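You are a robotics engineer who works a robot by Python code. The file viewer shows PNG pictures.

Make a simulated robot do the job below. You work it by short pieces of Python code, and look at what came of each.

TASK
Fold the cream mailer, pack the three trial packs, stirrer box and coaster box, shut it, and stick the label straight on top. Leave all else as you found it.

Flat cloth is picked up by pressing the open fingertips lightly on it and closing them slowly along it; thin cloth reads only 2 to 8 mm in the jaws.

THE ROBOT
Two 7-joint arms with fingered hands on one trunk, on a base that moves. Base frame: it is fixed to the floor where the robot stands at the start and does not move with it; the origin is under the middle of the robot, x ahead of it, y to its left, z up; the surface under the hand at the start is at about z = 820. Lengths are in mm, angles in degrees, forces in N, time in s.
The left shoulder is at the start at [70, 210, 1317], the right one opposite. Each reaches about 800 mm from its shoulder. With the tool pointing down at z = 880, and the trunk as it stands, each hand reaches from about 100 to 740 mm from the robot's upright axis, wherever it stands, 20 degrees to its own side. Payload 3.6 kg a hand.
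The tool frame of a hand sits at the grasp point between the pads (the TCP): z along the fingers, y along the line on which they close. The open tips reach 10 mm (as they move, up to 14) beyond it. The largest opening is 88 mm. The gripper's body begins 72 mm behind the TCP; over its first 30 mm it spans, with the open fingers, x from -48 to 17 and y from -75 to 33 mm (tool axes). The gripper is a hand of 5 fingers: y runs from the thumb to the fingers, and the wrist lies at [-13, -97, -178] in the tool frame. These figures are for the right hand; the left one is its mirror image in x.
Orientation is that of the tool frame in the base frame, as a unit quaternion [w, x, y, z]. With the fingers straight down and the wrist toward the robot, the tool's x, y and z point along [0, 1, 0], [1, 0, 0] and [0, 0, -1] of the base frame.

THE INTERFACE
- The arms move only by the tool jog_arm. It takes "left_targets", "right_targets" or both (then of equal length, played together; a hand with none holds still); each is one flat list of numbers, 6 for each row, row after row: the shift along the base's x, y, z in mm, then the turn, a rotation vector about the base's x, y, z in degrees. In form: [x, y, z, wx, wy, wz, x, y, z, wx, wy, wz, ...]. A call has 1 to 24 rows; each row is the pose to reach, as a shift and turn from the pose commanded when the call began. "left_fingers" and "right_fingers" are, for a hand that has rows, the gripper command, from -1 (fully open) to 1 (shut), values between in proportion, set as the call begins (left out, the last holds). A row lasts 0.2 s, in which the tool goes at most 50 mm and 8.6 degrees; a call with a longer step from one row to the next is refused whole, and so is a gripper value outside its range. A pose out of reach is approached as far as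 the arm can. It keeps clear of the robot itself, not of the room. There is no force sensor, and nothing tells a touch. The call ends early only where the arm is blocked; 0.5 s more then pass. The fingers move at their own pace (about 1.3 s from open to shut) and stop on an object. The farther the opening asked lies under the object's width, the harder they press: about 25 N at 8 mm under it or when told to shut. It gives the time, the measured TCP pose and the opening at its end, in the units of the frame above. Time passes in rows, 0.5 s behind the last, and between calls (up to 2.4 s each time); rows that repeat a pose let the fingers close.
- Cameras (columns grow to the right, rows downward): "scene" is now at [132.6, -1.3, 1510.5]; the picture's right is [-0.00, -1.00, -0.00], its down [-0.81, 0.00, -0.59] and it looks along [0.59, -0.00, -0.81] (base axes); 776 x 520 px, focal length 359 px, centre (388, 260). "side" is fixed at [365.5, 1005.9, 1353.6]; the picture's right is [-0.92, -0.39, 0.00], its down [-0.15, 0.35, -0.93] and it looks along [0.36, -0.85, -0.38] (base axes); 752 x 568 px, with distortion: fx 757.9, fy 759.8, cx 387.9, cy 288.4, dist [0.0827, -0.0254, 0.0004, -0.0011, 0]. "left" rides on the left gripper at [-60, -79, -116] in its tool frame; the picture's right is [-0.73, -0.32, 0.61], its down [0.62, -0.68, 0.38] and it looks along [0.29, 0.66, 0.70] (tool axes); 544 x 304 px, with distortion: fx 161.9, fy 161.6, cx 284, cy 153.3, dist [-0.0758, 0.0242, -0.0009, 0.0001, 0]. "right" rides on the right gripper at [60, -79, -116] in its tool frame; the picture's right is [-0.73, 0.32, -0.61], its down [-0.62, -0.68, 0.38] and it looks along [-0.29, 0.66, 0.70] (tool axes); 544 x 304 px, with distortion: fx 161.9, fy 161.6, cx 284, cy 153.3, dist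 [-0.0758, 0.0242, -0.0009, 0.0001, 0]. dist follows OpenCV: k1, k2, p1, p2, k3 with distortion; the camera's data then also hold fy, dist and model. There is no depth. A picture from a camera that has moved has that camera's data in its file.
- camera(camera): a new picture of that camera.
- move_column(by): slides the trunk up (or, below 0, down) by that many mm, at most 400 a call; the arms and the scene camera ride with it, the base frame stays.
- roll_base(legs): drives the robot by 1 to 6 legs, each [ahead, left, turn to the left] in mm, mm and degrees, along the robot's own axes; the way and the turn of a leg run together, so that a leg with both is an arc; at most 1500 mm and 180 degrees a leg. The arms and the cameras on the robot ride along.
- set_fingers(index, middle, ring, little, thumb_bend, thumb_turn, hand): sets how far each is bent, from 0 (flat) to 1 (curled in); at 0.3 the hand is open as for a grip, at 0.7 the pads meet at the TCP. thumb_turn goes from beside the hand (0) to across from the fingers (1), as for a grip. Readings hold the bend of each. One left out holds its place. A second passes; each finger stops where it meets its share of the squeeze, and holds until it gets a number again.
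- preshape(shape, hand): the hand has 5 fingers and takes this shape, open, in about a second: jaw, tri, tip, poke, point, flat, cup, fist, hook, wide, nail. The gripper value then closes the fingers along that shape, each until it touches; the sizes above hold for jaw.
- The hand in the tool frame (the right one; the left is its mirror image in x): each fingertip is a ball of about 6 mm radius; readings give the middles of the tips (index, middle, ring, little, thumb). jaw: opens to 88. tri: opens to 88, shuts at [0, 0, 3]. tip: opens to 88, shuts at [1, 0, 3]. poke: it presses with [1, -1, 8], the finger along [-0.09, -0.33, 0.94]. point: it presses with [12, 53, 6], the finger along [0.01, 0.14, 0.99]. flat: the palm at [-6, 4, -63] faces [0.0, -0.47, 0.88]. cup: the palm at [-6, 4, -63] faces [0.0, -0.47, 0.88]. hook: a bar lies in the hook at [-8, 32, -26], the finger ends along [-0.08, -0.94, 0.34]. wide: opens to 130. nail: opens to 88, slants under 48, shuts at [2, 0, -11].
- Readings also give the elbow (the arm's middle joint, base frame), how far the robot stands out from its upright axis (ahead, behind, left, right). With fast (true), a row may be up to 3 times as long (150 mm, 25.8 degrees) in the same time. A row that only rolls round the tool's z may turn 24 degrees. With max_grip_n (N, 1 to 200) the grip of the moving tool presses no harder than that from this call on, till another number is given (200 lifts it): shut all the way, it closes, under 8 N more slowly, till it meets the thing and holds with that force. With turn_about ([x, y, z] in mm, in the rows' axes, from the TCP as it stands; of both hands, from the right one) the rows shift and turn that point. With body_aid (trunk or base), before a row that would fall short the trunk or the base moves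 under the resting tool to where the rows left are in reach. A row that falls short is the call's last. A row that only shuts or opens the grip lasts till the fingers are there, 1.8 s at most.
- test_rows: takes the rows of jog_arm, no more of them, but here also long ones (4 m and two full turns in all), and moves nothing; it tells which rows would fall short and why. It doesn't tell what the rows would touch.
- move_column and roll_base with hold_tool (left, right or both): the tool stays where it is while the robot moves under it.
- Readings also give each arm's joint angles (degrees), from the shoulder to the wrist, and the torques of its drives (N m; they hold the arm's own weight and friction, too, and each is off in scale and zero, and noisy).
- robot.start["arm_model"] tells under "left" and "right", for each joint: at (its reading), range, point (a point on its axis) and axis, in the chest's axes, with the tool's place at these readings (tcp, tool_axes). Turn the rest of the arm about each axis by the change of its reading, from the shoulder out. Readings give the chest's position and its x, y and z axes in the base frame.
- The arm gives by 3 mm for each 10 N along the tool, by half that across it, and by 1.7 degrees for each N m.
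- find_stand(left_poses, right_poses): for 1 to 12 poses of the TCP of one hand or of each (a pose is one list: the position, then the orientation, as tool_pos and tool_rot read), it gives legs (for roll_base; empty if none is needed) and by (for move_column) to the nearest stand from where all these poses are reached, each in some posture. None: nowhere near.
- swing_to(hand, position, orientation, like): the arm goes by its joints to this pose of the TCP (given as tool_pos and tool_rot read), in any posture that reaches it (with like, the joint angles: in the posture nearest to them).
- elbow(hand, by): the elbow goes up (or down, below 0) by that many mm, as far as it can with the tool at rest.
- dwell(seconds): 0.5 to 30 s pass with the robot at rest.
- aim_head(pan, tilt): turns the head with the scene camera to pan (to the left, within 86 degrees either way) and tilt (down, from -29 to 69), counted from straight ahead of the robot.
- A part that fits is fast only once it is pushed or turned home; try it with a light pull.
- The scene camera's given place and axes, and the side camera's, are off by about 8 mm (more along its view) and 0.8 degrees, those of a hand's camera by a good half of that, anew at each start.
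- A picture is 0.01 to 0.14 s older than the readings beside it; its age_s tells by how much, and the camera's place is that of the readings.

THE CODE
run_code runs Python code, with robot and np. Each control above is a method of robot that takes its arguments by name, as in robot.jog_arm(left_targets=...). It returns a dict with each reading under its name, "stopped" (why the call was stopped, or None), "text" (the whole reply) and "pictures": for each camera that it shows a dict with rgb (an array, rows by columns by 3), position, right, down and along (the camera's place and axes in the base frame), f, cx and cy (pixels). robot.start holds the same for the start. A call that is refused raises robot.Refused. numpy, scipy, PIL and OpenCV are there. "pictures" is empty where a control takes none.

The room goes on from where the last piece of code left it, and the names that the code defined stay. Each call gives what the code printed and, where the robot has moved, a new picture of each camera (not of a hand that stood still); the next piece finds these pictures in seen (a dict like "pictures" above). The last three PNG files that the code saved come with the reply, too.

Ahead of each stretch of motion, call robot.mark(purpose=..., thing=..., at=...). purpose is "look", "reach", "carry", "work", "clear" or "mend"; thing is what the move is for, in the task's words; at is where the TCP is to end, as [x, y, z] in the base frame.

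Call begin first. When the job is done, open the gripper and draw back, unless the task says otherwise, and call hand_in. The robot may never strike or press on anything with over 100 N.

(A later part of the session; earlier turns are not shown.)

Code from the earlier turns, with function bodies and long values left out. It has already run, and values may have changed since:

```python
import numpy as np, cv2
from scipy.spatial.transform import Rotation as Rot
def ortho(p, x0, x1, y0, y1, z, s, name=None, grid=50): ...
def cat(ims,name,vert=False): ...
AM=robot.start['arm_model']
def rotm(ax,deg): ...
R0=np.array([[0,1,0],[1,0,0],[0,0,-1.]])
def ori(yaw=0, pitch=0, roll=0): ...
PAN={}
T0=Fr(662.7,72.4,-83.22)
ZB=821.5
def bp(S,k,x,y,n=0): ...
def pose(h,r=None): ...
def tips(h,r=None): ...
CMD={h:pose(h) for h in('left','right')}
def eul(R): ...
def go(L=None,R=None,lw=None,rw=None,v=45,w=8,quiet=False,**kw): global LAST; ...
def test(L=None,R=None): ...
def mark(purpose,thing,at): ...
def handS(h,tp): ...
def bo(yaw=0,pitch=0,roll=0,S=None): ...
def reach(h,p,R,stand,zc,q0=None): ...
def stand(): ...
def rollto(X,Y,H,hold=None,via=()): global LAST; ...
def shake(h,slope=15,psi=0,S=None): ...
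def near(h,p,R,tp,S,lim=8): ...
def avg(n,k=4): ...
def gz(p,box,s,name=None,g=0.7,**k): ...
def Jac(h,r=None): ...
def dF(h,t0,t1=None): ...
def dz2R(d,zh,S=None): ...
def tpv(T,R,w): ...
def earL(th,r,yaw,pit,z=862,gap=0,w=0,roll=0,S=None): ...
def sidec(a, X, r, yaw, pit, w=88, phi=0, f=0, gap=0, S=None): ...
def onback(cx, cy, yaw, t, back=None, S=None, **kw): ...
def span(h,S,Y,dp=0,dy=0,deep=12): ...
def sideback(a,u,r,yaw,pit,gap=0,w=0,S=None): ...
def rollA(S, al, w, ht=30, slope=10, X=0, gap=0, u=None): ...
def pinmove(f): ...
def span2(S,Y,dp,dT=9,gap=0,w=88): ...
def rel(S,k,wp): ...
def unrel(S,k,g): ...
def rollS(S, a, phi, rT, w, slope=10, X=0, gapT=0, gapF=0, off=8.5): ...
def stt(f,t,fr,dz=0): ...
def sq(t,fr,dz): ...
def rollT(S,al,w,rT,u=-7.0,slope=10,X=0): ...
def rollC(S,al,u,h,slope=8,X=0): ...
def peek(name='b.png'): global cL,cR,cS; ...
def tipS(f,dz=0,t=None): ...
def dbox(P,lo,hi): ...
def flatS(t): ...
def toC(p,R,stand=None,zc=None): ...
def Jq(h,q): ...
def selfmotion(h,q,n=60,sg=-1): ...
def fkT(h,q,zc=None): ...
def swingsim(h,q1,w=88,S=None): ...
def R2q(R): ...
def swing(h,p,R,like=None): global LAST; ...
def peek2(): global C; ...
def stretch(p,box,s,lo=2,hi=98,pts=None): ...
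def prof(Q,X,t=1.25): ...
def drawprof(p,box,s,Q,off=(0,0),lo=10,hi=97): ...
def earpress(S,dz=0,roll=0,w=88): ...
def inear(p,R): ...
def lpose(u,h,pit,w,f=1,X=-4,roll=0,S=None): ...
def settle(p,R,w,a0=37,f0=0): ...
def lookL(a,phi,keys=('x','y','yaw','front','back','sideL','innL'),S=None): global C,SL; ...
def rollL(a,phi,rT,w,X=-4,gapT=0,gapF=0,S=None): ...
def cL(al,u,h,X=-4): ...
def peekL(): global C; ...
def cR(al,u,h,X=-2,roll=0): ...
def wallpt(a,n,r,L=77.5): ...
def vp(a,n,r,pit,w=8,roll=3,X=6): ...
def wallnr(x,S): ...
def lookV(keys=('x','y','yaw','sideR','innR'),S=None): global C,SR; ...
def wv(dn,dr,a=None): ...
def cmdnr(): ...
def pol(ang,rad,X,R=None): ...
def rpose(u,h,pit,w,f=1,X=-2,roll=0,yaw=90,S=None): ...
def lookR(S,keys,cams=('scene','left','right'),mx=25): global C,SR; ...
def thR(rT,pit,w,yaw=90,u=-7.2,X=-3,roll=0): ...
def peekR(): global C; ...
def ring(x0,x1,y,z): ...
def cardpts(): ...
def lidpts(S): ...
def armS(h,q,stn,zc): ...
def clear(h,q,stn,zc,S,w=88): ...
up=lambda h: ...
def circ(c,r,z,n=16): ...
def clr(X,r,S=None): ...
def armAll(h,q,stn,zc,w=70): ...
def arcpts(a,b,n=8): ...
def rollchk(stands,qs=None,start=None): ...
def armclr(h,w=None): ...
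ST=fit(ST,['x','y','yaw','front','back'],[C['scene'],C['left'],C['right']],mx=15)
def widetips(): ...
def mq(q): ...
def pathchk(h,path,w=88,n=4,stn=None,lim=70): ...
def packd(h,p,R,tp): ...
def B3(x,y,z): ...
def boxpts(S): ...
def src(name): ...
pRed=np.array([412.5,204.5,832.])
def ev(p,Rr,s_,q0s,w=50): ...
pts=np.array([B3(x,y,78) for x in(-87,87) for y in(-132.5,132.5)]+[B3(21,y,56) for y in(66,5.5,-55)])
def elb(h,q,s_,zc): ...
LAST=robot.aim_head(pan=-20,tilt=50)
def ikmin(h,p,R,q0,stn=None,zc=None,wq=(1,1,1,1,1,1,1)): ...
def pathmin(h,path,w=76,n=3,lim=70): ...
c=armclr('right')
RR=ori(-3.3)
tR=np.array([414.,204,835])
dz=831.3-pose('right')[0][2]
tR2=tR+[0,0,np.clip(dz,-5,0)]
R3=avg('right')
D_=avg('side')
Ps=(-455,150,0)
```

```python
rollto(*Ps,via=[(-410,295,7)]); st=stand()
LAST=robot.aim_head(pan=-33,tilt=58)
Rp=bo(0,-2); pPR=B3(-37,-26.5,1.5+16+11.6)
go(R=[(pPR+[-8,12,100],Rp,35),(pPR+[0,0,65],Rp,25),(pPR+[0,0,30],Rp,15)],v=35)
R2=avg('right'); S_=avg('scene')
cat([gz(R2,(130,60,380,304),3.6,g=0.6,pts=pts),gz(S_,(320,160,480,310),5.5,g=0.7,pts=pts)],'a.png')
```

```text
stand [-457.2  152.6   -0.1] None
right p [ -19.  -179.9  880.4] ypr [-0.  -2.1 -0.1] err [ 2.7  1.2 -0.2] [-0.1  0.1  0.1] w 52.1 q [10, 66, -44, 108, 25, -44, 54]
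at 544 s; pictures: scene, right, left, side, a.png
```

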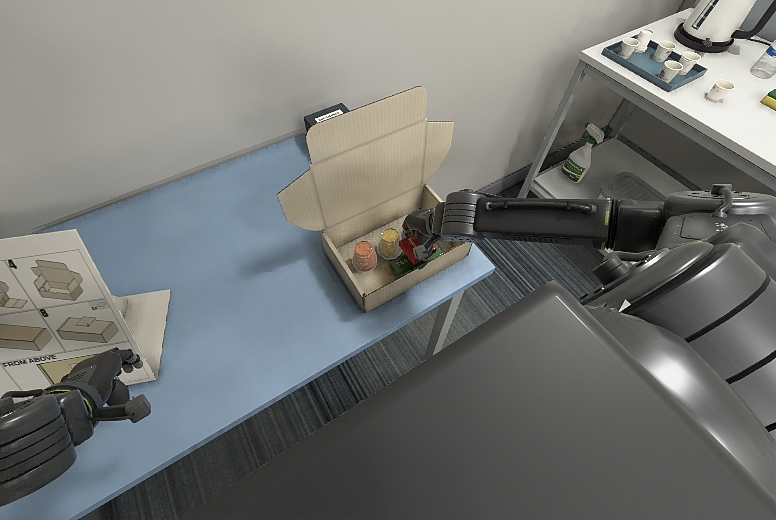

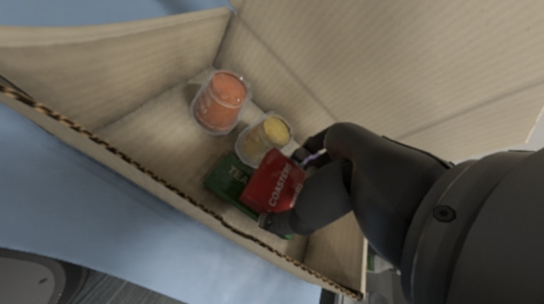

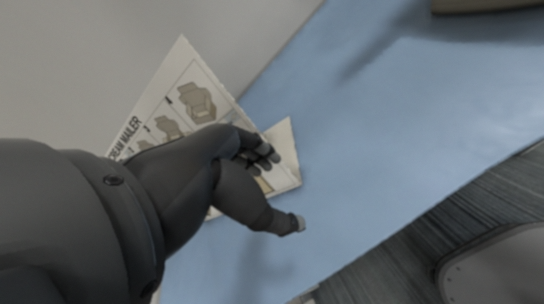

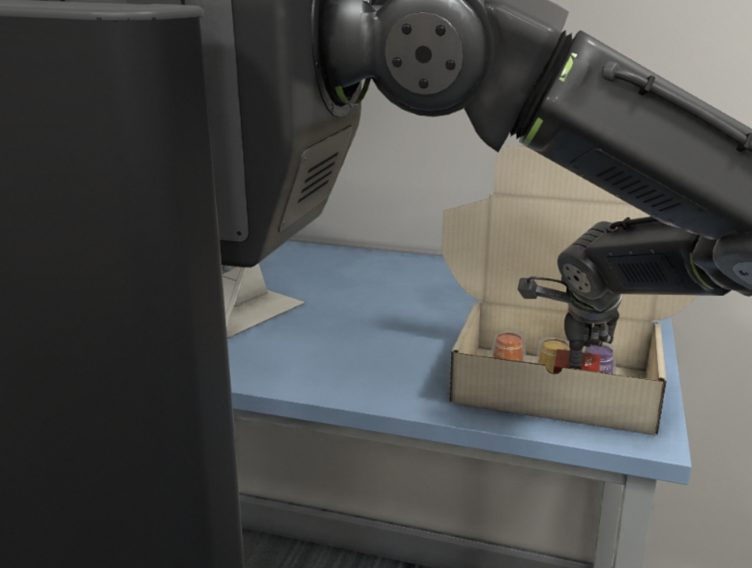

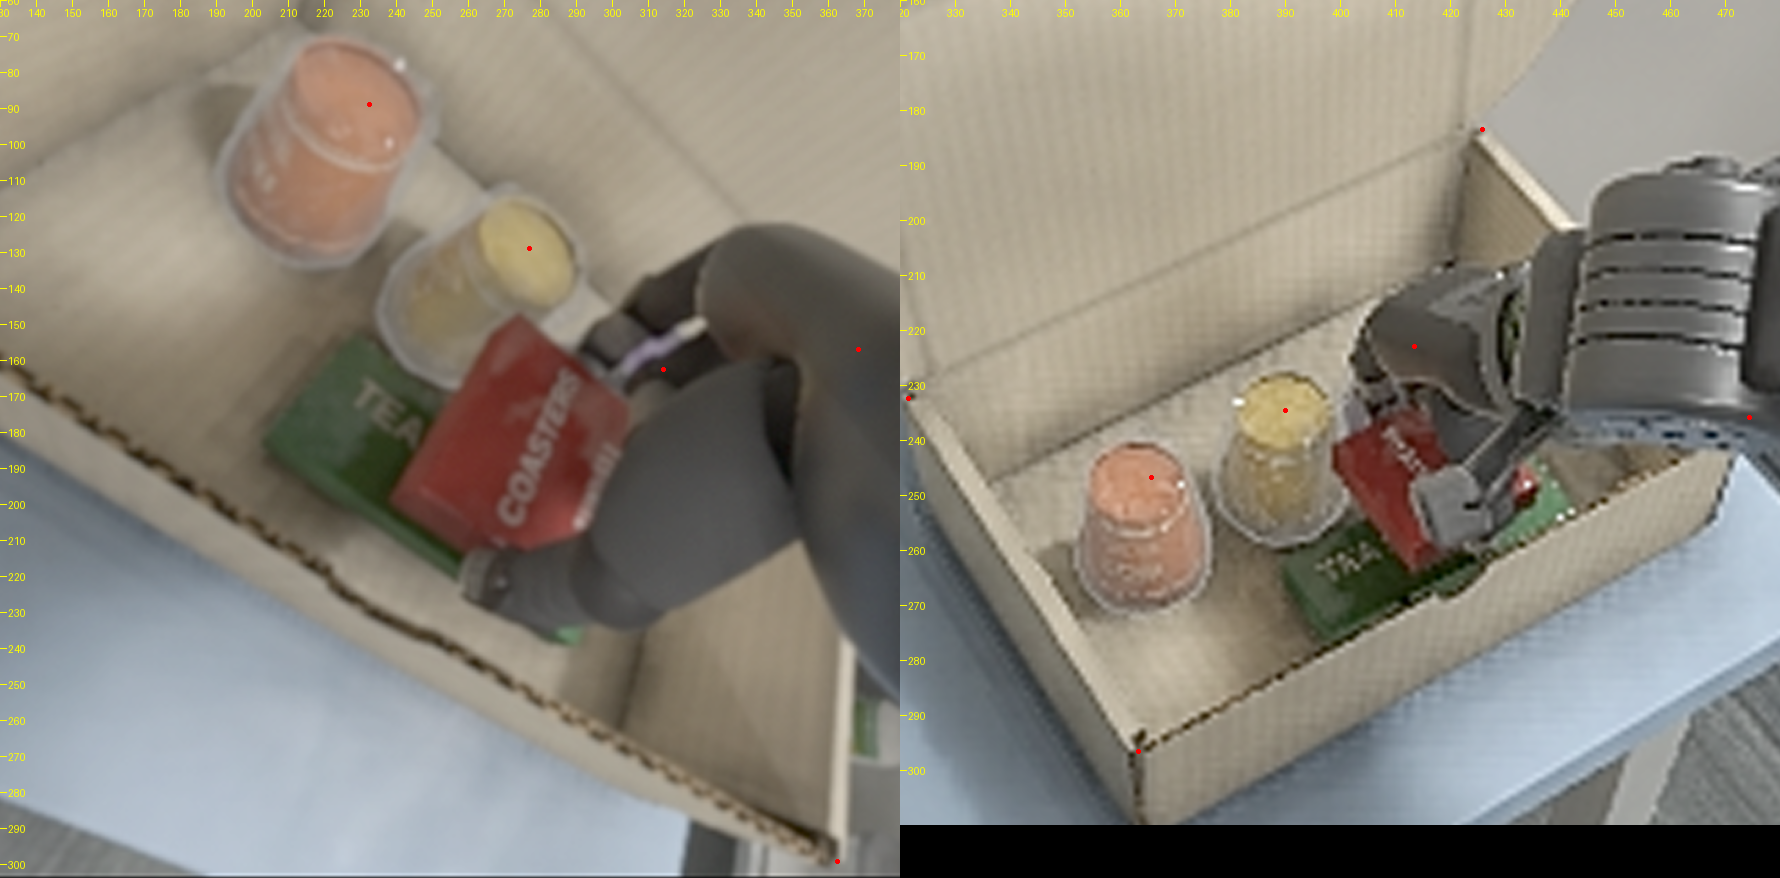

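```python
pp=pPR+[-1.5,0,0.7]
go(R=[(pp+[0,0,10],Rp,12),(pp,Rp,6)])
mark('clear','coaster box',pp+[-20,0,110])
go(R=[(pp,Rp),(pp,Rp),(pp+[0,0,25],Rp,10),(pp+[0,0,65],Rp,25),(pp+[-25,0,110],Rp,35)],rw=62,max_grip_n=200)
R2=avg('right'); S_=avg('scene')
cat([gz(R2,(130,60,380,304),3.6,g=0.6,pts=pts),gz(S_,(320,160,480,310),5.5,g=0.7,pts=pts)],'a.png')
```

```text
right p [ -21.4 -180.6  851.9] ypr [-0.1 -2.1  0. ] err [1.8 0.5 0.6] [ 0.   0.1 -0. ] w 52.1 q [8, 62, -45, 103, 22, -41, 53]
right p [ -46.8 -180.1  961.8] ypr [-0.2 -2.1  0. ] err [1.4 1.  0.5] [ 0.   0.1 -0.1] w 64.7 q [7, 80, -39, 124, 31, -48, 60]
at 548 s; pictures: scene, right, side, a.png
```

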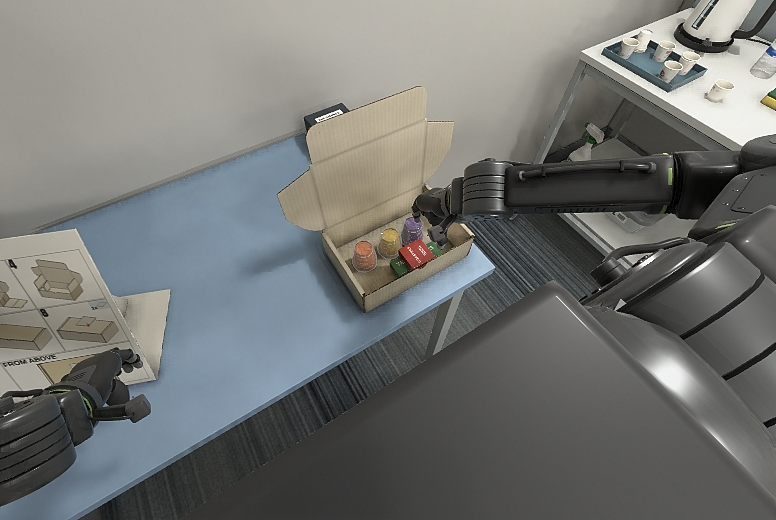

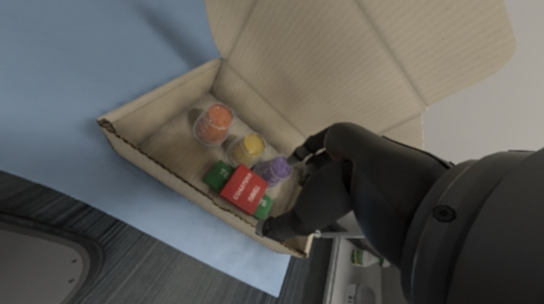

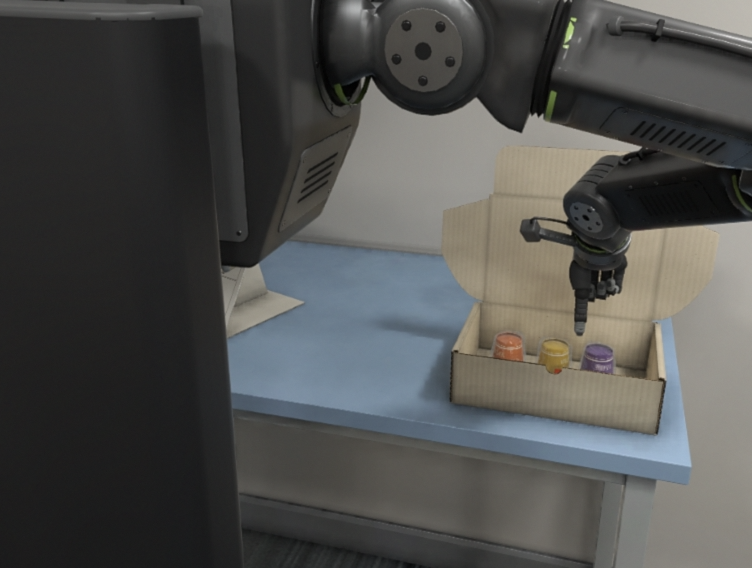

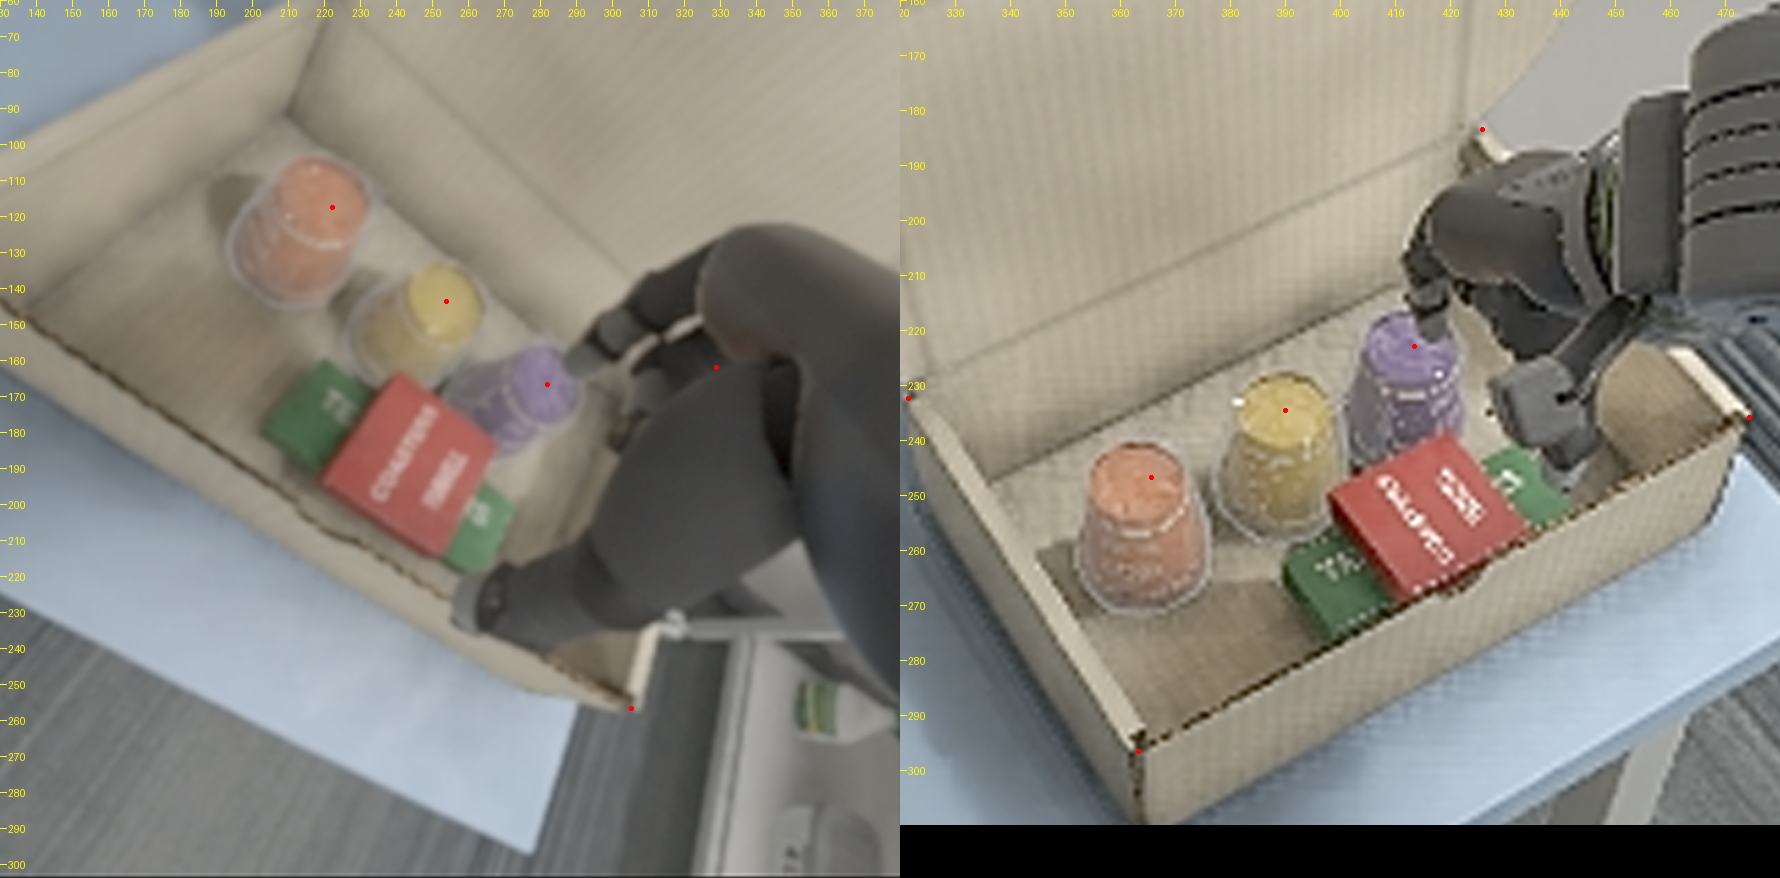

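```python
from scipy.optimize import minimize
OBST={}
WP=np.array([(2,0),(160,0),(137,68.5),(73,68.5),(40,51.5),(18,34.5),(6,17.5)],float)
TP=np.array([(x-333,y) for x,y in PAN['tuck']],float); LP=np.array([(0,-121.5),(168,-121.5),(168,121.5),(0,121.5)],float)
HH=np.array([88.,0,78]); EY=np.array([0,1.,0])
def lidfr(th):
    t=np.radians(th); return np.array([-np.sin(t),0,np.cos(t)]),np.array([-np.cos(t),0,-np.sin(t)])
def pans(x):
    th,ps,ph=x; es,ed=lidfr(th); c,s=np.cos(np.radians(ps)),np.sin(np.radians(ps)); c2,s2=np.cos(np.radians(ph)),np.sin(np.radians(ph))
    return {'lid':(HH,es,EY,ed,LP),'tuck':(HH+168*es,c*es+s*ed,EY,c*ed-s*es,TP),'wing':(HH-121.5*EY,es,-c2*EY+s2*ed,c2*ed+s2*EY,WP)}
def ppt(x,k,a,b,n=0):
    o,u,v,w,_=pans(x)[k]; return o+a*u+b*v+n*w
def cpoly(poly,P):
    A=poly; E=np.roll(poly,-1,0)-poly; D=P[:,None]-A[None]; t=np.clip((D*E).sum(2)/(E*E).sum(1),0,1); C=A+t[...,None]*E
    d=((P[:,None]-C)**2).sum(2); j=d.argmin(1); c=C[np.arange(len(P)),j]
    cr=E[None,:,0]*D[...,1]-E[None,:,1]*D[...,0]; ins=(cr>=0).all(1)|(cr<=0).all(1); c[ins]=P[ins]; return c
def tiptips(wi,wt=None,h='right'):
    wt=wi if wt is None else wt
    t=np.array([[0,wi/2+6,3-1.4*(wi/88)**3],[-7,-2.6,-42],[-21,-6,-47],[-31,-6,-53],[0,-wt/2-6.5,3-1.4*(wt/88)**3]])
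    if h=='left': t[:,0]*=-1
    return t
def dense(tp):
    Sp=handS('right',tp); o={}
    def up(A,n): 
        t=np.linspace(0,len(A)-1,n); return np.c_[tuple(np.interp(t,np.arange(len(A)),A[:,k]) for k in range(4))]
    o['index']=up(Sp[0:13],60); o['thumb']=up(Sp[72:84],70); o['rest']=np.vstack([Sp[13:72],Sp[84:]]); return o
def contacts(x,Hs):
    out=[]
    for k,(o,u,v,w,poly) in pans(x).items():
        for nm,(C,r) in Hs.items():
            D=C-o; n=D@w; m=np.abs(n)<r+3
            if not m.any(): continue
            idx=np.where(m)[0]; P=np.c_[D[m]@u,D[m]@v]; c=cpoly(poly,P); dd=np.sqrt(((P-c)**2).sum(1)+n[m]**2); pen=r[m]+1.5-dd; i=pen.argmax()
            if pen[i]>0:
                q=o+c[i,0]*u+c[i,1]*v; nn=(q-C[idx[i]])/max(dd[i],1e-6); out.append((k,nm,pen[i],c[i],nn,idx[i],np.sign(n[m][i])))
    return out
def simlid(wps,x0,rest0,nh=2,mu=0.6,kk=(2.75,2.65,1.8),kc=2.0,step=2.0,every=1,gr=1.0,show=True):
    x=np.array(x0,float); rest=np.array(rest0,float); K=np.array(kk)*[1,1,2]; D2R=np.pi/180; mult={'lid':nh,'tuck':nh,'wing':2}
    def world(p,R,wi,wt): return {k:(p+v[:,:3]@R.T,v[:,3]) for k,v in dense(tiptips(wi,wt)).items()}
    prev=wps[0]; Hp=world(*prev); cs=[]; log=[]
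    for wi_,wp in enumerate(wps[1:]):
        rv=Rot.from_matrix(wp[1]@prev[1].T).as_rotvec(); n=max(1,int(np.ceil(max(np.linalg.norm(wp[0]-prev[0]),abs(wp[2]-prev[2])/2,abs(wp[3]-prev[3])/2,np.linalg.norm(rv)*60)/step)))
        for f in np.linspace(0,1,n+1)[1:]:
            Hs=world(prev[0]+(wp[0]-prev[0])*f,Rot.from_rotvec(rv*f).as_matrix()@prev[1],prev[2]+(wp[2]-prev[2])*f,prev[3]+(wp[3]-prev[3])*f)
            fr=[(c[0],c[3],c[4],kc*c[2],ppt(x,c[0],*c[3])+Hs[c[1]][0][c[5]]-Hp[c[1]][0][c[5]]) for c in cs]; xp=x.copy()
            def En(z):
                e=z-rest; thr=np.maximum(rest,10.)
                E=(K*np.where(e>thr,thr*thr/2+thr*(e-thr)+(e-thr)**2/4,e*e/2)).sum()*D2R
                P=pans(z); E+=gr*(0.2*(P['lid'][0]+84*P['lid'][1])[2]+0.08*(P['tuck'][0]+35*P['tuck'][1])[2]+0.08*(P['wing'][0]+90*P['wing'][1]+29*P['wing'][2])[2])
                for c in contacts(z,Hs): E+=mult[c[0]]*0.5*kc*c[2]**2
                for k,ab,nn,N,tg in fr:
                    o,u,v,_,_=P[k]; du=o+ab[0]*u+ab[1]*v-tg; du-=nn*(du@nn); E+=mult[k]*mu*N*np.sqrt(du@du+0.02)
                return E
            s=minimize(En,x,method='L-BFGS-B',bounds=[(a-4,a+4) for a in x],options=dict(maxiter=25,eps=1e-4)); x=s.x
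            e=x-rest; thr=np.maximum(rest,10.); rest=np.where(e>thr,rest+(e-thr)/2,rest)
            cs=contacts(x,Hs); Hp=Hs
        prev=wp; F=sum([mult[c[0]]*kc*c[2]*c[4] for c in cs],np.zeros(3)); log.append(x.copy())
        if show and wi_%every==0: print(wi_+1,x.round(0),'rest',rest.round(0),[(c[0],c[1],round(kc*c[2],1),c[3].round().astype(int).tolist(),'in' if c[6]>0 else 'out') for c in cs],'Fn',F.round(1)[[0,2]])
    return x,rest,np.array(log)
def tuckwp(th,ps,pit,df,w,Y=-20,yaw=0):
    R=ori(yaw,pit); tip=ppt((th,ps,0),'tuck',df,Y,-7.3); return (tip-R@tiptips(w)[0],R,w,w)
import time; t0=time.time()
W1=[tuckwp(-2,0,0,58,14)]+[tuckwp(th,ps,pit,df,14) for th,ps,pit,df in[(0,10,4,58),(2,25,10,57),(3,40,16,56),(3,55,22,55),(3,70,28,54),(3,85,34,54),(3,100,40,54),(2,115,46,54),(0,125,50,54),(0,135,54,54)]]
for mu in(0.3,0.8): print(mu); simlid(W1,(-2,0,0),(-2,0,0),nh=1,mu=mu)
print(time.time()-t0)
```

```text
0.3
1 [2. 1. 0.] rest [-2.  0.  0.] [('tuck', 'index', np.float64(0.0), [58, -20], 'out')] Fn [-0. -0.]
2 [8. 2. 0.] rest [-2.  0.  0.] [('tuck', 'index', np.float64(0.1), [55, -20], 'out')] Fn [-0.1 -0. ]
3 [13.  2.  0.] rest [2. 0. 0.] [('tuck', 'index', np.float64(0.1), [49, -20], 'out')] Fn [-0.1 -0. ]
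4 [16.  2.  0.] rest [6. 0. 0.] [('tuck', 'index', np.float64(0.1), [41, -20], 'out')] Fn [-0.1 -0. ]
5 [20. 13.  0.] rest [10.  2.  0.] [('tuck', 'thumb', np.float64(0.5), [30, -20], 'in'), ('tuck', 'rest', np.float64(0.9), [72, -27], 'out')] Fn [-0.2 -0.4]
6 [23. 19.  0.] rest [12.  9.  0.] [('tuck', 'thumb', np.float64(1.3), [18, -20], 'in'), ('tuck', 'rest', np.float64(1.5), [66, -41], 'out')] Fn [-0.2 -0.1]
7 [27. 19.  0.] rest [13.  9.  0.] [('lid', 'thumb', np.float64(0.6), [168, -20], 'in'), ('tuck', 'thumb', np.float64(4.6), [72, -16], 'in'), ('tuck', 'rest', np.float64(6.0), [51, -41], 'out')] Fn [ 0.5 -1.9]
8 [26. 26.  0.] rest [14. 13.  0.] [('tuck', 'rest', np.float64(19.8), [72, -57], 'out')] Fn [ -8.9 -17.6]
9 [22. 29.  0.] rest [14. 15.  0.] [('tuck', 'index', np.float64(4.3), [53, -9], 'out'), ('tuck', 'rest', np.float64(20.1), [58, -59], 'out')] Fn [-15.2 -19.1]
10 [24. 32.  0.] rest [14. 16.  0.] [('lid', 'thumb', np.float64(2.4), [128, -20], 'in'), ('tuck', 'index', np.float64(4.3), [41, -9], 'out'), ('tuck', 'rest', np.float64(20.1), [46, -59], 'out')] Fn [-11.6 -19.2]
0.8
1 [2. 1. 0.] rest [-2.  0.  0.] [('tuck', 'index', np.float64(0.0), [58, -20], 'out')] Fn [-0. -0.]
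2 [8. 2. 0.] rest [-2.  0.  0.] [('tuck', 'index', np.float64(0.1), [55, -20], 'out')] Fn [-0.1 -0. ]
3 [13.  2.  0.] rest [2. 0. 0.] [('tuck', 'index', np.float64(0.1), [49, -20], 'out')] Fn [-0.1 -0. ]
4 [16.  2.  0.] rest [6. 0. 0.] [('tuck', 'index', np.float64(0.1), [41, -20], 'out')] Fn [-0.1 -0. ]
5 [21.  5.  0.] rest [10.  0.  0.] [('tuck', 'rest', np.float64(7.5), [72, -27], 'out')] Fn [-6.6 -3.6]
6 [22. 23.  0.] rest [11. 11.  0.] [('tuck', 'thumb', np.float64(1.0), [72, -17], 'in'), ('tuck', 'rest', np.float64(1.4), [67, -41], 'out')] Fn [-0.1 -0.6]
7 [18. 50.  0.] rest [11. 25.  0.] [('tuck', 'index', np.float64(13.8), [11, -20], 'out'), ('tuck', 'thumb', np.float64(5.6), [72, -17], 'in'), ('tuck', 'rest', np.float64(2.0), [64, -41], 'out')] Fn [ -0.9 -12.1]
8 [15. 72.  0.] rest [11. 36.  0.] [('tuck', 'index', np.float64(15.5), [15, -18], 'out'), ('tuck', 'thumb', np.float64(6.9), [72, -17], 'in'), ('tuck', 'rest', np.float64(5.1), [56, -27], 'out')] Fn [  4.3 -16.3]
9 [13. 85.  0.] rest [11. 43.  0.] [('tuck', 'index', np.float64(16.2), [16, -18], 'in'), ('tuck', 'thumb', np.float64(6.9), [72, -17], 'in'), ('tuck', 'rest', np.float64(7.6), [56, -27], 'out')] Fn [ 4.3 12.8]
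10 [12. 98.  0.] rest [11. 49.  0.] [('tuck', 'index', np.float64(16.4), [18, -17], 'out'), ('tuck', 'thumb', np.float64(8.3), [72, -17], 'in'), ('tuck', 'rest', np.float64(7.7), [56, -27], 'out')] Fn [ 14.7 -17.6]
59.48204565048218
at 548 s; pictures: none, as the robot has not moved
```

```python
def BW(P,S=None):
    S=S or ST; return rotm([0,0,1],S['yaw'])@np.array(P,float)+[S['x'],S['y'],ZB]
def RB(S=None): return rotm([0,0,1],(S or ST)['yaw'])
def tuckpose(th,ps,pit,df=60,Y=-25,lean=0,S=None):
    R=rotm([0,1,0],-pit)@rotm([1,0,0],lean)@R0; c=ppt((th,ps,0),'tuck',df,Y)
    R=RB(S)@R; return BW(c,S)-R@[0,0,3],R
def wingpose(h,th,ph,yaw,slope,rol=0,s=120,d=52,S=None,loc=(0,0,3),n=0):
    c=ppt((th,0,ph),'wing',s,d,n); R=rotm([0,1,0],-rol)@shake('right',slope,-yaw,S={'yaw':0})
    if h=='left':
        M=np.diag([1,-1,1.]); c=M@c; R=M@R@np.diag([-1,1,1.])
    R=RB(S)@R; return BW(c,S)-R@np.array(loc,float),R
def follow(h,poses,q0,stn,zc,n=2):
    q=np.array(q0,float); out=[]; rg=np.array(AM[h]['range'])
    for i,(p1,R1) in enumerate(poses):
        p0,R0_=poses[max(i-1,0)]
        for f in (np.linspace(0,1,n+1)[1:] if i else [1]):
            q,e=ikmin(h,p0+(p1-p0)*f,Rot.from_rotvec(Rot.from_matrix(R1@R0_.T).as_rotvec()*f).as_matrix()@R0_,q,stn,zc)
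        out.append((q.round().astype(int).tolist(),round(e,1),int(np.minimum(q-rg[:,0],rg[:,1]-q).min())))
    return out
T1=[tuckpose(0,ps,pit) for ps,pit in[(0,10),(30,25),(60,42),(90,60),(115,75)]]
for stn in [(-457,152,0),(-470,0,0),(-480,-155,0),(-530,-155,0)]:
    m,q=reach('right',*T1[0],stn,1319,q0=[40,70,-60,110,20,-50,60]); print(stn)
    for o in follow('right',T1,q,stn,1319): print('   ',o)
```

```text
(-457, 152, 0)
    ([76, 73, -80, 111, 52, -53, 49], np.float64(0.0), 27)
    ([67, 83, -81, 124, 21, -43, 74], np.float64(0.1), 20)
    ([55, 86, -86, 127, -29, -46, 111], np.float64(0.1), 16)
    ([44, 78, -92, 118, -65, -64, 135], np.float64(0.0), 17)
    ([39, 67, -94, 102, -81, -80, 145], np.float64(0.0), 1)
(-470, 0, 0)
    ([97, 51, -104, 113, 44, -63, 78], np.float64(0.0), 18)
    ([89, 56, -106, 127, 16, -68, 93], np.float64(0.0), 12)
    ([78, 57, -111, 131, -19, -77, 106], np.float64(0.0), 4)
    ([54, 54, -102, 122, -53, -81, 113], np.float64(0.1), 0)
    ([37, 48, -89, 105, -77, -81, 122], np.float64(0.0), 0)
(-480, -155, 0)
    ([107, 20, -116, 101, 51, -64, 97], np.float64(0.0), 16)
    ([104, 20, -120, 115, 28, -78, 115], np.float64(0.0), 3)
    ([118, -4, -147, 119, 25, -81, 153], np.float64(15.7), 0)
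    ([39, 26, -83, 110, -55, -81, 91], np.float64(0.3), 0)
    ([35, 22, -85, 94, -77, -81, 107], np.float64(0.0), 0)
(-530, -155, 0)
    ([100, 18, -110, 88, 52, -62, 86], np.float64(0.0), 19)
    ([98, 21, -113, 103, 26, -72, 105], np.float64(0.0), 9)
    ([112, 0, -146, 109, 18, -81, 148], np.float64(0.3), 0)
    ([51, 25, -90, 101, -47, -81, 100], np.float64(0.3), 0)
    ([44, 20, -90, 85, -70, -81, 113], np.float64(0.0), 0)
at 548 s; pictures: none, as the robot has not moved
```

```python
def Wpath(h,sl0,sl1,y0=15,y1=55,rol1=0,S=None):
    o=[wingpose(h,0,0,y0,sl0,S=S),wingpose(h,2,45,(y0+y1)/2,sl0,S=S),wingpose(h,5,94,y1,sl0,S=S)]
    o+=[wingpose(h,30,94,y1,(sl0+sl1)/2,rol1/2,S=S),wingpose(h,53,94,y1,sl1,rol1,S=S)]; return o
states=[(0,0),(2,45),(5,94),(30,94),(53,94)]
for sl0,sl1,y1,rol1 in[(20,10,55,0),(35,20,55,0),(40,40,50,25),(30,30,55,15)]:
    P=Wpath('right',sl0,sl1,15,y1,rol1); print('==',sl0,sl1,y1,rol1)
    for (th,ph),(p,Rr) in zip(states,P):
        print('   ',th,ph,near('right',p,Rr,tiptips(5),dict(ST,lid=th,wingR=ph,wingL=ph,tuck=58),15))
    for stn in [(-480,-155,0),(-530,-155,0)]:
      for q0_ in ([20,60,-40,100,60,-40,60],[20,60,-40,100,120,-40,-20]):
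        m,q=reach('right',*P[0],stn,1319,q0=q0_); print(stn,[o[0]+[o[2]] for o in follow('right',P,q,stn,1319)])
```

```text
== 20 10 55 0
    0 0 ['wingR:index--3']
    2 45 ['wingR:index--2']
    5 94 ['wingR:thumb+-4']
    30 94 ['wingR:thumb+-6']
    53 94 ['front:little-14', 'feR:little-15', 'sideR:little-12', 'stripR:little-13', 'wingR:thumb+-6']
(-480, -155, 0) [[15, 38, -23, 91, 85, -24, 30, 53], [-4, 9, 0, 111, 31, -34, 56, 31], [-13, -23, 1, 116, -7, -27, 62, 0], [-22, -18, -1, 113, -2, -13, 65, 4], [-24, -13, -2, 103, 2, 4, 69, 9]]
(-480, -155, 0) [[17, 40, -27, 91, 88, -22, 31, 53], [-4, 9, -1, 111, 30, -34, 57, 32], [-13, -23, 1, 116, -7, -27, 62, 0], [-22, -18, -1, 113, -2, -13, 65, 4], [-24, -13, -2, 103, 2, 4, 69, 9]]
(-530, -155, 0) [[24, 31, -22, 77, 89, -30, 21, 51], [5, 7, 0, 101, 33, -34, 52, 30], [-3, -23, 5, 107, -9, -28, 63, 0], [-12, -19, 2, 106, -3, -15, 65, 4], [-15, -14, 1, 96, 1, 1, 69, 8]]
(-530, -155, 0) [[24, 29, -20, 77, 87, -31, 21, 49], [5, 6, 0, 101, 33, -35, 51, 29], [-3, -23, 5, 107, -9, -28, 63, 0], [-12, -19, 2, 106, -3, -15, 65, 4], [-15, -14, 1, 96, 1, 1, 69, 8]]
== 35 20 55 0
    0 0 ['wingR:index--3']
    2 45 ['wingR:index--2']
    5 94 ['wingR:thumb+-4']
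    30 94 ['wingR:thumb+-6']
    53 94 ['wingR:thumb+-6']
(-480, -155, 0) [[26, 47, -38, 97, 56, -28, 63, 47], [4, 29, -18, 115, 10, -47, 88, 28], [-2, 7, -21, 119, -27, -60, 101, 20], [-15, 6, -20, 119, -37, -43, 113, 25], [-24, -4, -11, 109, -53, -18, 125, 19]]
(-480, -155, 0) [[26, 47, -38, 97, 56, -28, 63, 47], [4, 29, -18, 115, 11, -47, 88, 28], [-2, 7, -21, 119, -27, -60, 101, 20], [-16, 6, -20, 119, -37, -42, 112, 25], [-24, -4, -11, 109, -53, -18, 125, 19]]
(-530, -155, 0) [[35, 42, -43, 84, 66, -27, 52, 53], [13, 26, -20, 105, 14, -46, 85, 35], [6, 6, -20, 110, -24, -59, 100, 22], [-6, 5, -19, 111, -33, -43, 111, 28], [-14, -3, -11, 102, -48, -20, 122, 19]]
(-530, -155, 0) [[35, 42, -43, 84, 66, -27, 52, 53], [13, 26, -20, 105, 14, -46, 85, 35], [6, 6, -20, 110, -24, -59, 100, 22], [-6, 5, -19, 111, -33, -43, 111, 28], [-14, -3, -11, 102, -48, -20, 122, 19]]
== 40 40 50 25
    0 0 ['wingR:index--3']
    2 45 ['wingR:index--2']
    5 94 ['wingR:thumb+-5']
    30 94 ['wingR:thumb+-6']
    53 94 ['wingR:thumb+-6']
(-480, -155, 0) [[29, 48, -42, 98, 50, -32, 69, 45], [10, 37, -27, 116, 12, -50, 94, 28], [6, 20, -30, 120, -17, -69, 106, 12], [-10, 20, -31, 118, -43, -49, 123, 25], [-13, 21, -35, 103, -82, -42, 163, 9]]
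(-480, -155, 0) [[29, 49, -42, 98, 50, -32, 69, 45], [10, 38, -27, 116, 12, -50, 94, 28], [6, 20, -30, 120, -17, -69, 106, 12], [-9, 21, -31, 118, -43, -49, 124, 25], [-13, 21, -35, 103, -82, -42, 163, 9]]
(-530, -155, 0) [[39, 43, -48, 85, 59, -30, 60, 51], [20, 35, -30, 105, 16, -48, 92, 33], [14, 19, -31, 110, -14, -66, 107, 14], [-1, 19, -31, 110, -38, -48, 122, 33], [-5, 19, -34, 97, -78, -39, 161, 11]]
(-530, -155, 0) [[39, 43, -48, 85, 59, -30, 60, 51], [20, 35, -30, 105, 16, -48, 92, 33], [14, 19, -31, 110, -14, -66, 107, 14], [-1, 19, -31, 110, -38, -48, 122, 33], [-5, 19, -34, 97, -78, -39, 161, 11]]
== 30 30 55 15
    0 0 ['wingR:index--3']
    2 45 ['wingR:index--2']
    5 94 ['wingR:thumb+-4']
    30 94 ['wingR:thumb+-5']
    53 94 ['wingR:thumb+-5']
(-480, -155, 0) [[24, 47, -37, 95, 64, -23, 57, 49], [0, 23, -12, 114, 14, -42, 81, 29], [-8, -5, -13, 119, -26, -48, 91, 18], [-21, -8, -10, 116, -36, -25, 98, 14], [-25, -21, 2, 104, -42, 4, 96, 2]]
(-480, -155, 0) [[24, 47, -37, 95, 64, -23, 57, 49], [0, 23, -12, 114, 14, -42, 81, 29], [-8, -5, -13, 119, -26, -48, 91, 18], [-21, -8, -10, 116, -36, -25, 98, 14], [-25, -21, 2, 104, -42, 4, 96, 2]]
(-530, -155, 0) [[30, 38, -35, 82, 73, -27, 42, 53], [8, 18, -11, 104, 18, -42, 73, 39], [0, -9, -8, 109, -24, -46, 85, 13], [-11, -11, -6, 108, -31, -25, 90, 11], [-15, -20, 3, 98, -35, 1, 90, 3]]
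(-530, -155, 0) [[31, 39, -36, 82, 74, -27, 42, 54], [9, 18, -11, 104, 18, -42, 73, 39], [1, -8, -9, 109, -24, -46, 86, 14], [-11, -11, -6, 108, -31, -26, 91, 11], [-15, -20, 3, 98, -36, 1, 91, 3]]
at 548 s; pictures: none, as the robot has not moved
```

```python
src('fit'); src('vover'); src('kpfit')
S_=avg('scene'); D_=avg('side'); R2=avg('right')
E=np.array([bp(ST,'tuck',405,y) for y in(-96,-25,96)]+[bp(ST,'tuck',333,y) for y in(-117,117)]+[bp(ST,'wingL',302,190),bp(ST,'wingL',238,190),bp(ST,'wingR',302,-190),bp(ST,'wingR',238,-190)]); print(E.round(1))
cat([gz(S_,(260,70,480,250),4,g=0.8,pts=E),gz(R2,(180,0,544,200),2.5,g=0.6,pts=E)],'a.png')
```

```text
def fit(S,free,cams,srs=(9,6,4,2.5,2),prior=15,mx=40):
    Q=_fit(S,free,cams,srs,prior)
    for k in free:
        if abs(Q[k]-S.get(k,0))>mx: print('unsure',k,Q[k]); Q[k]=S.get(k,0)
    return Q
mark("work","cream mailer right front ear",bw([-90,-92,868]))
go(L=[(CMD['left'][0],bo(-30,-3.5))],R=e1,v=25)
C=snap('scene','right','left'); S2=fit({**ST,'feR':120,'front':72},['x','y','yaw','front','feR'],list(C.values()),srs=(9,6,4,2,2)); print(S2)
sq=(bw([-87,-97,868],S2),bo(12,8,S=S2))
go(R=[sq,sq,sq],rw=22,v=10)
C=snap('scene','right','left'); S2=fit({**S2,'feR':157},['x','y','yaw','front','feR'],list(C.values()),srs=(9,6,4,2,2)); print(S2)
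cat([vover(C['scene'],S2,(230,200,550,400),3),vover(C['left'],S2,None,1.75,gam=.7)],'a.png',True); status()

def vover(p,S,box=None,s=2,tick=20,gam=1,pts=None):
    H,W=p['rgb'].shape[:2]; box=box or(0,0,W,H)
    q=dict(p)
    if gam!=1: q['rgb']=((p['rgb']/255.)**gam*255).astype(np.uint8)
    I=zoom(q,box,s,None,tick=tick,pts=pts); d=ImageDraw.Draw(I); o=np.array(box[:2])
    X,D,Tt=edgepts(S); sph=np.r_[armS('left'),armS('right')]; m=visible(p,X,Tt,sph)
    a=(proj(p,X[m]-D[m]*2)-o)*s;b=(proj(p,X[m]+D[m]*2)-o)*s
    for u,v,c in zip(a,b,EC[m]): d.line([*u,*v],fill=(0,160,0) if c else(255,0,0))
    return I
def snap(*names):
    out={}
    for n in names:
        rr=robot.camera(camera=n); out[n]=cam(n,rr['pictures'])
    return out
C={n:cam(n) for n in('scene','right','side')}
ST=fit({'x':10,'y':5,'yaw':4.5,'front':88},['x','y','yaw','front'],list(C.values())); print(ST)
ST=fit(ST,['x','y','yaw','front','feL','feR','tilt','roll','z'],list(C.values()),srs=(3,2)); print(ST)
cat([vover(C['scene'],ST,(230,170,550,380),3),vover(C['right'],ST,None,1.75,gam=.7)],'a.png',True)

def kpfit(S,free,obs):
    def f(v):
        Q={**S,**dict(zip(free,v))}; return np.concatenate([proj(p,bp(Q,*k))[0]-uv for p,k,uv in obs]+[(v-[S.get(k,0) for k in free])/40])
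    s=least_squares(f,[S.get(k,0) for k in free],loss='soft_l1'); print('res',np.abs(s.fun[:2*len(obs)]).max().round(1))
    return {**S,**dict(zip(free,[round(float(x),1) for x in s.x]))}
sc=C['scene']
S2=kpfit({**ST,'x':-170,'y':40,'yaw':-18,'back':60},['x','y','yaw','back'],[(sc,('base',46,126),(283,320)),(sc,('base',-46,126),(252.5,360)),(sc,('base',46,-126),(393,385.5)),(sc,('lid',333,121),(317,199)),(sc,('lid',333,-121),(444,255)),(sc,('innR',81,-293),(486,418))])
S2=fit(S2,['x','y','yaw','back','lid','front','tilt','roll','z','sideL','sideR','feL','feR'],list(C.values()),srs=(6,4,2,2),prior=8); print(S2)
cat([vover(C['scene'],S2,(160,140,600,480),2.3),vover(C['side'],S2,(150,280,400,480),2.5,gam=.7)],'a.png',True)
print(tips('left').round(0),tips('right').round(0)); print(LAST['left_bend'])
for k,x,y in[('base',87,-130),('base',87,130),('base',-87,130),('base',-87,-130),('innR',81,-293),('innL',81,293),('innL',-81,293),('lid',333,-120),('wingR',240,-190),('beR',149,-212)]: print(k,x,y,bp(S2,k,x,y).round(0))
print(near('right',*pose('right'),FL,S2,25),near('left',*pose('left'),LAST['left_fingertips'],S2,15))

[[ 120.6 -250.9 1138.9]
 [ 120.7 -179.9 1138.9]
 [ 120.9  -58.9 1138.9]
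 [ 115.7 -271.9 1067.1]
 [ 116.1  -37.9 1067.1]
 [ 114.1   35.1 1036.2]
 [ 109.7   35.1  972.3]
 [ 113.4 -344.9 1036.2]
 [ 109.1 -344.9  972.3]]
at 548 s; pictures: a.png
```

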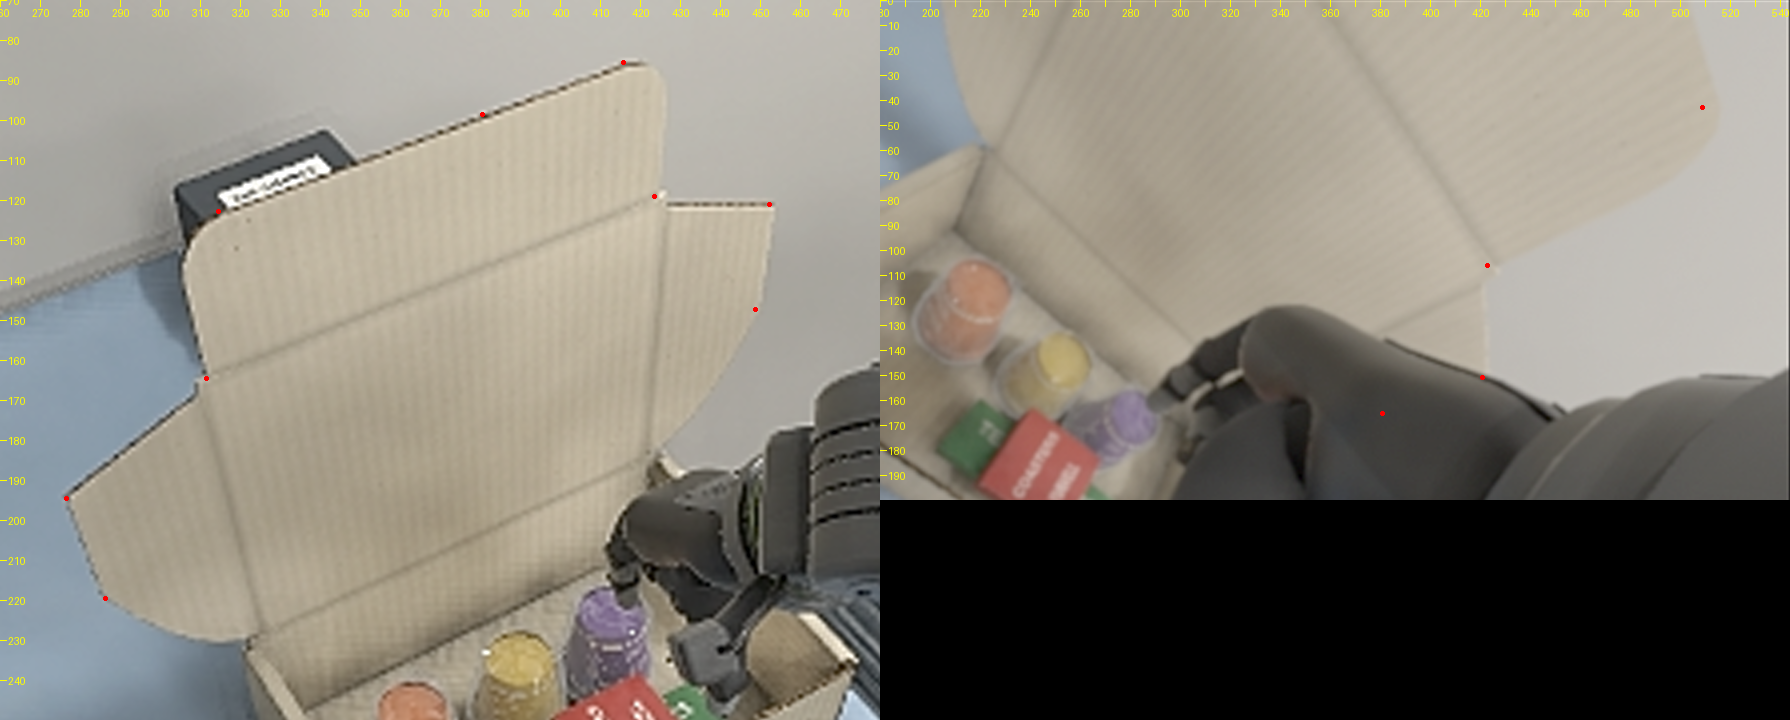

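```python
HH=np.array([89.,0,78])
def tp_(th,ps,pit,df=59): return tuckpose(th,ps,pit,df=df,Y=-20,lean=8)
g0=tp_(-3.9,0,15); print(g0[0],eul(g0[1]), g0[1][:,2])
appr=[(np.array([-10,-178,1080.]),ori(0,10)),(g0[0]+[-45,0,34],g0[1]),(g0[0]+[-4,0,32],g0[1])]
arc=[tp_(*a) for a in[(-1,15,22),(0,35,32),(0,60,45),(-1,85,57),(-3,112,68)]]
test(R=appr+[g0]+arc)
for o in follow('right',[CMD['right']]+appr+[g0]+arc,LAST['right_joint angles'],stand(),1319): print(o)
for (p,Rr) in appr: print(near('right',p,Rr,tiptips(40),ST,25))
for a,(p,Rr) in zip([(-1,15),(0,35),(0,60),(-1,85),(-3,112)],arc): print(near('right',p,Rr,tiptips(5),dict(ST,lid=a[0]+1.5,tuck=a[1]),25))
```

```text
[ 119.03 -175.3  1128.84] [ 1.98 15.14  7.73] [ 0.26  0.14 -0.96]
every row is in reach
right fingertips at the last pose, as now bent (base frame): [[499.0, -20.0, 1082.0], [480.0, 31.0, 1061.0], [464.0, 35.0, 1060.0], [453.0, 38.0, 1060.0], [495.0, 8.0, 1013.0]]
([8, 79, -39, 124, 31, -48, 59], np.float64(0.0), 20)
([14, 89, -32, 132, 35, -49, 65], np.float64(0.0), 11)
([33, 75, -28, 118, 55, -55, 43], np.float64(0.0), 25)
([40, 66, -31, 109, 54, -58, 36], np.float64(0.0), 22)
([37, 65, -32, 107, 51, -54, 36], np.float64(0.0), 26)
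([24, 72, -27, 116, 42, -43, 48], np.float64(0.0), 27)
([-1, 74, -10, 123, 19, -33, 64], np.float64(0.1), 21)
([-18, 55, 4, 124, -2, -22, 61], np.float64(0.0), 20)
([-20, 36, 8, 117, -13, -4, 54], np.float64(0.0), 27)
([-15, 21, 11, 105, -17, 17, 45], np.float64(0.0), 39)
[]
[]
['tuck:thumb+24']
['tuck:thumb+0']
['tuck:thumb+1']
['tuck:thumb+0']
['tuck:thumb+-2']
['tuck:thumb+-5']
at 548 s; pictures: scene, side
```

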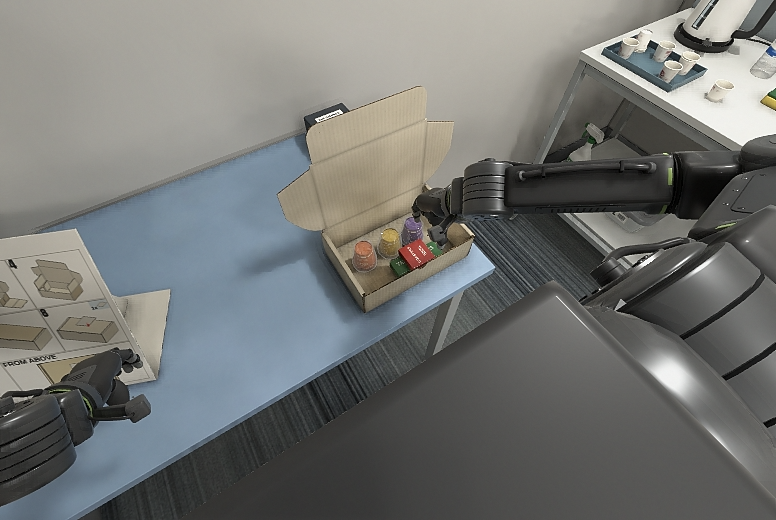

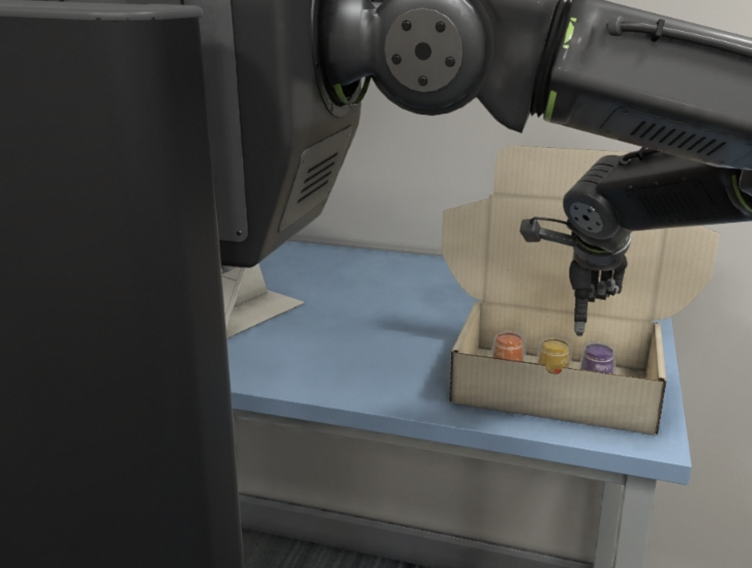

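```python
mark('reach','cream mailer tuck flap',g0[0])
go(R=appr+[(g0[0]+[0,0,0],g0[1],12)],rw=34,v=42)
R2=avg('right'); S_=avg('scene'); print(tips('right').round(1))
E=np.array([bp(ST,'tuck',405,y) for y in(-96,-20,30,96)])
cat([gz(R2,(150,80,400,304),3.5,g=0.6,pts=np.vstack([E,tips('right')[[0,4]]])),gz(S_,(290,40,470,200),5,g=0.8,pts=np.vstack([E,tips('right')[[0,4]]]))],'a.png')
test(R=arc)
```

```text
right p [ 120.9 -175.3 1128.9] ypr [ 2.  15.1  7.4] err [ 1.9 -0.   0.1] [-0.3  0.  -0. ] w 33.0 q [35, 65, -30, 108, 51, -55, 37]
[[ 143.9 -175.  1132.8]
 [ 108.4 -187.6 1165.5]
 [ 103.5 -202.4 1167.8]
 [ 102.  -212.9 1173. ]
 [  98.1 -175.2 1119.8]]
every row is in reach
right fingertips at the last pose, as now bent (base frame): [[498.0, -15.0, 1069.0], [480.0, 31.0, 1061.0], [464.0, 35.0, 1059.0], [453.0, 38.0, 1060.0], [496.0, 2.0, 1026.0]]
at 551 s; pictures: scene, right, side, a.png
```

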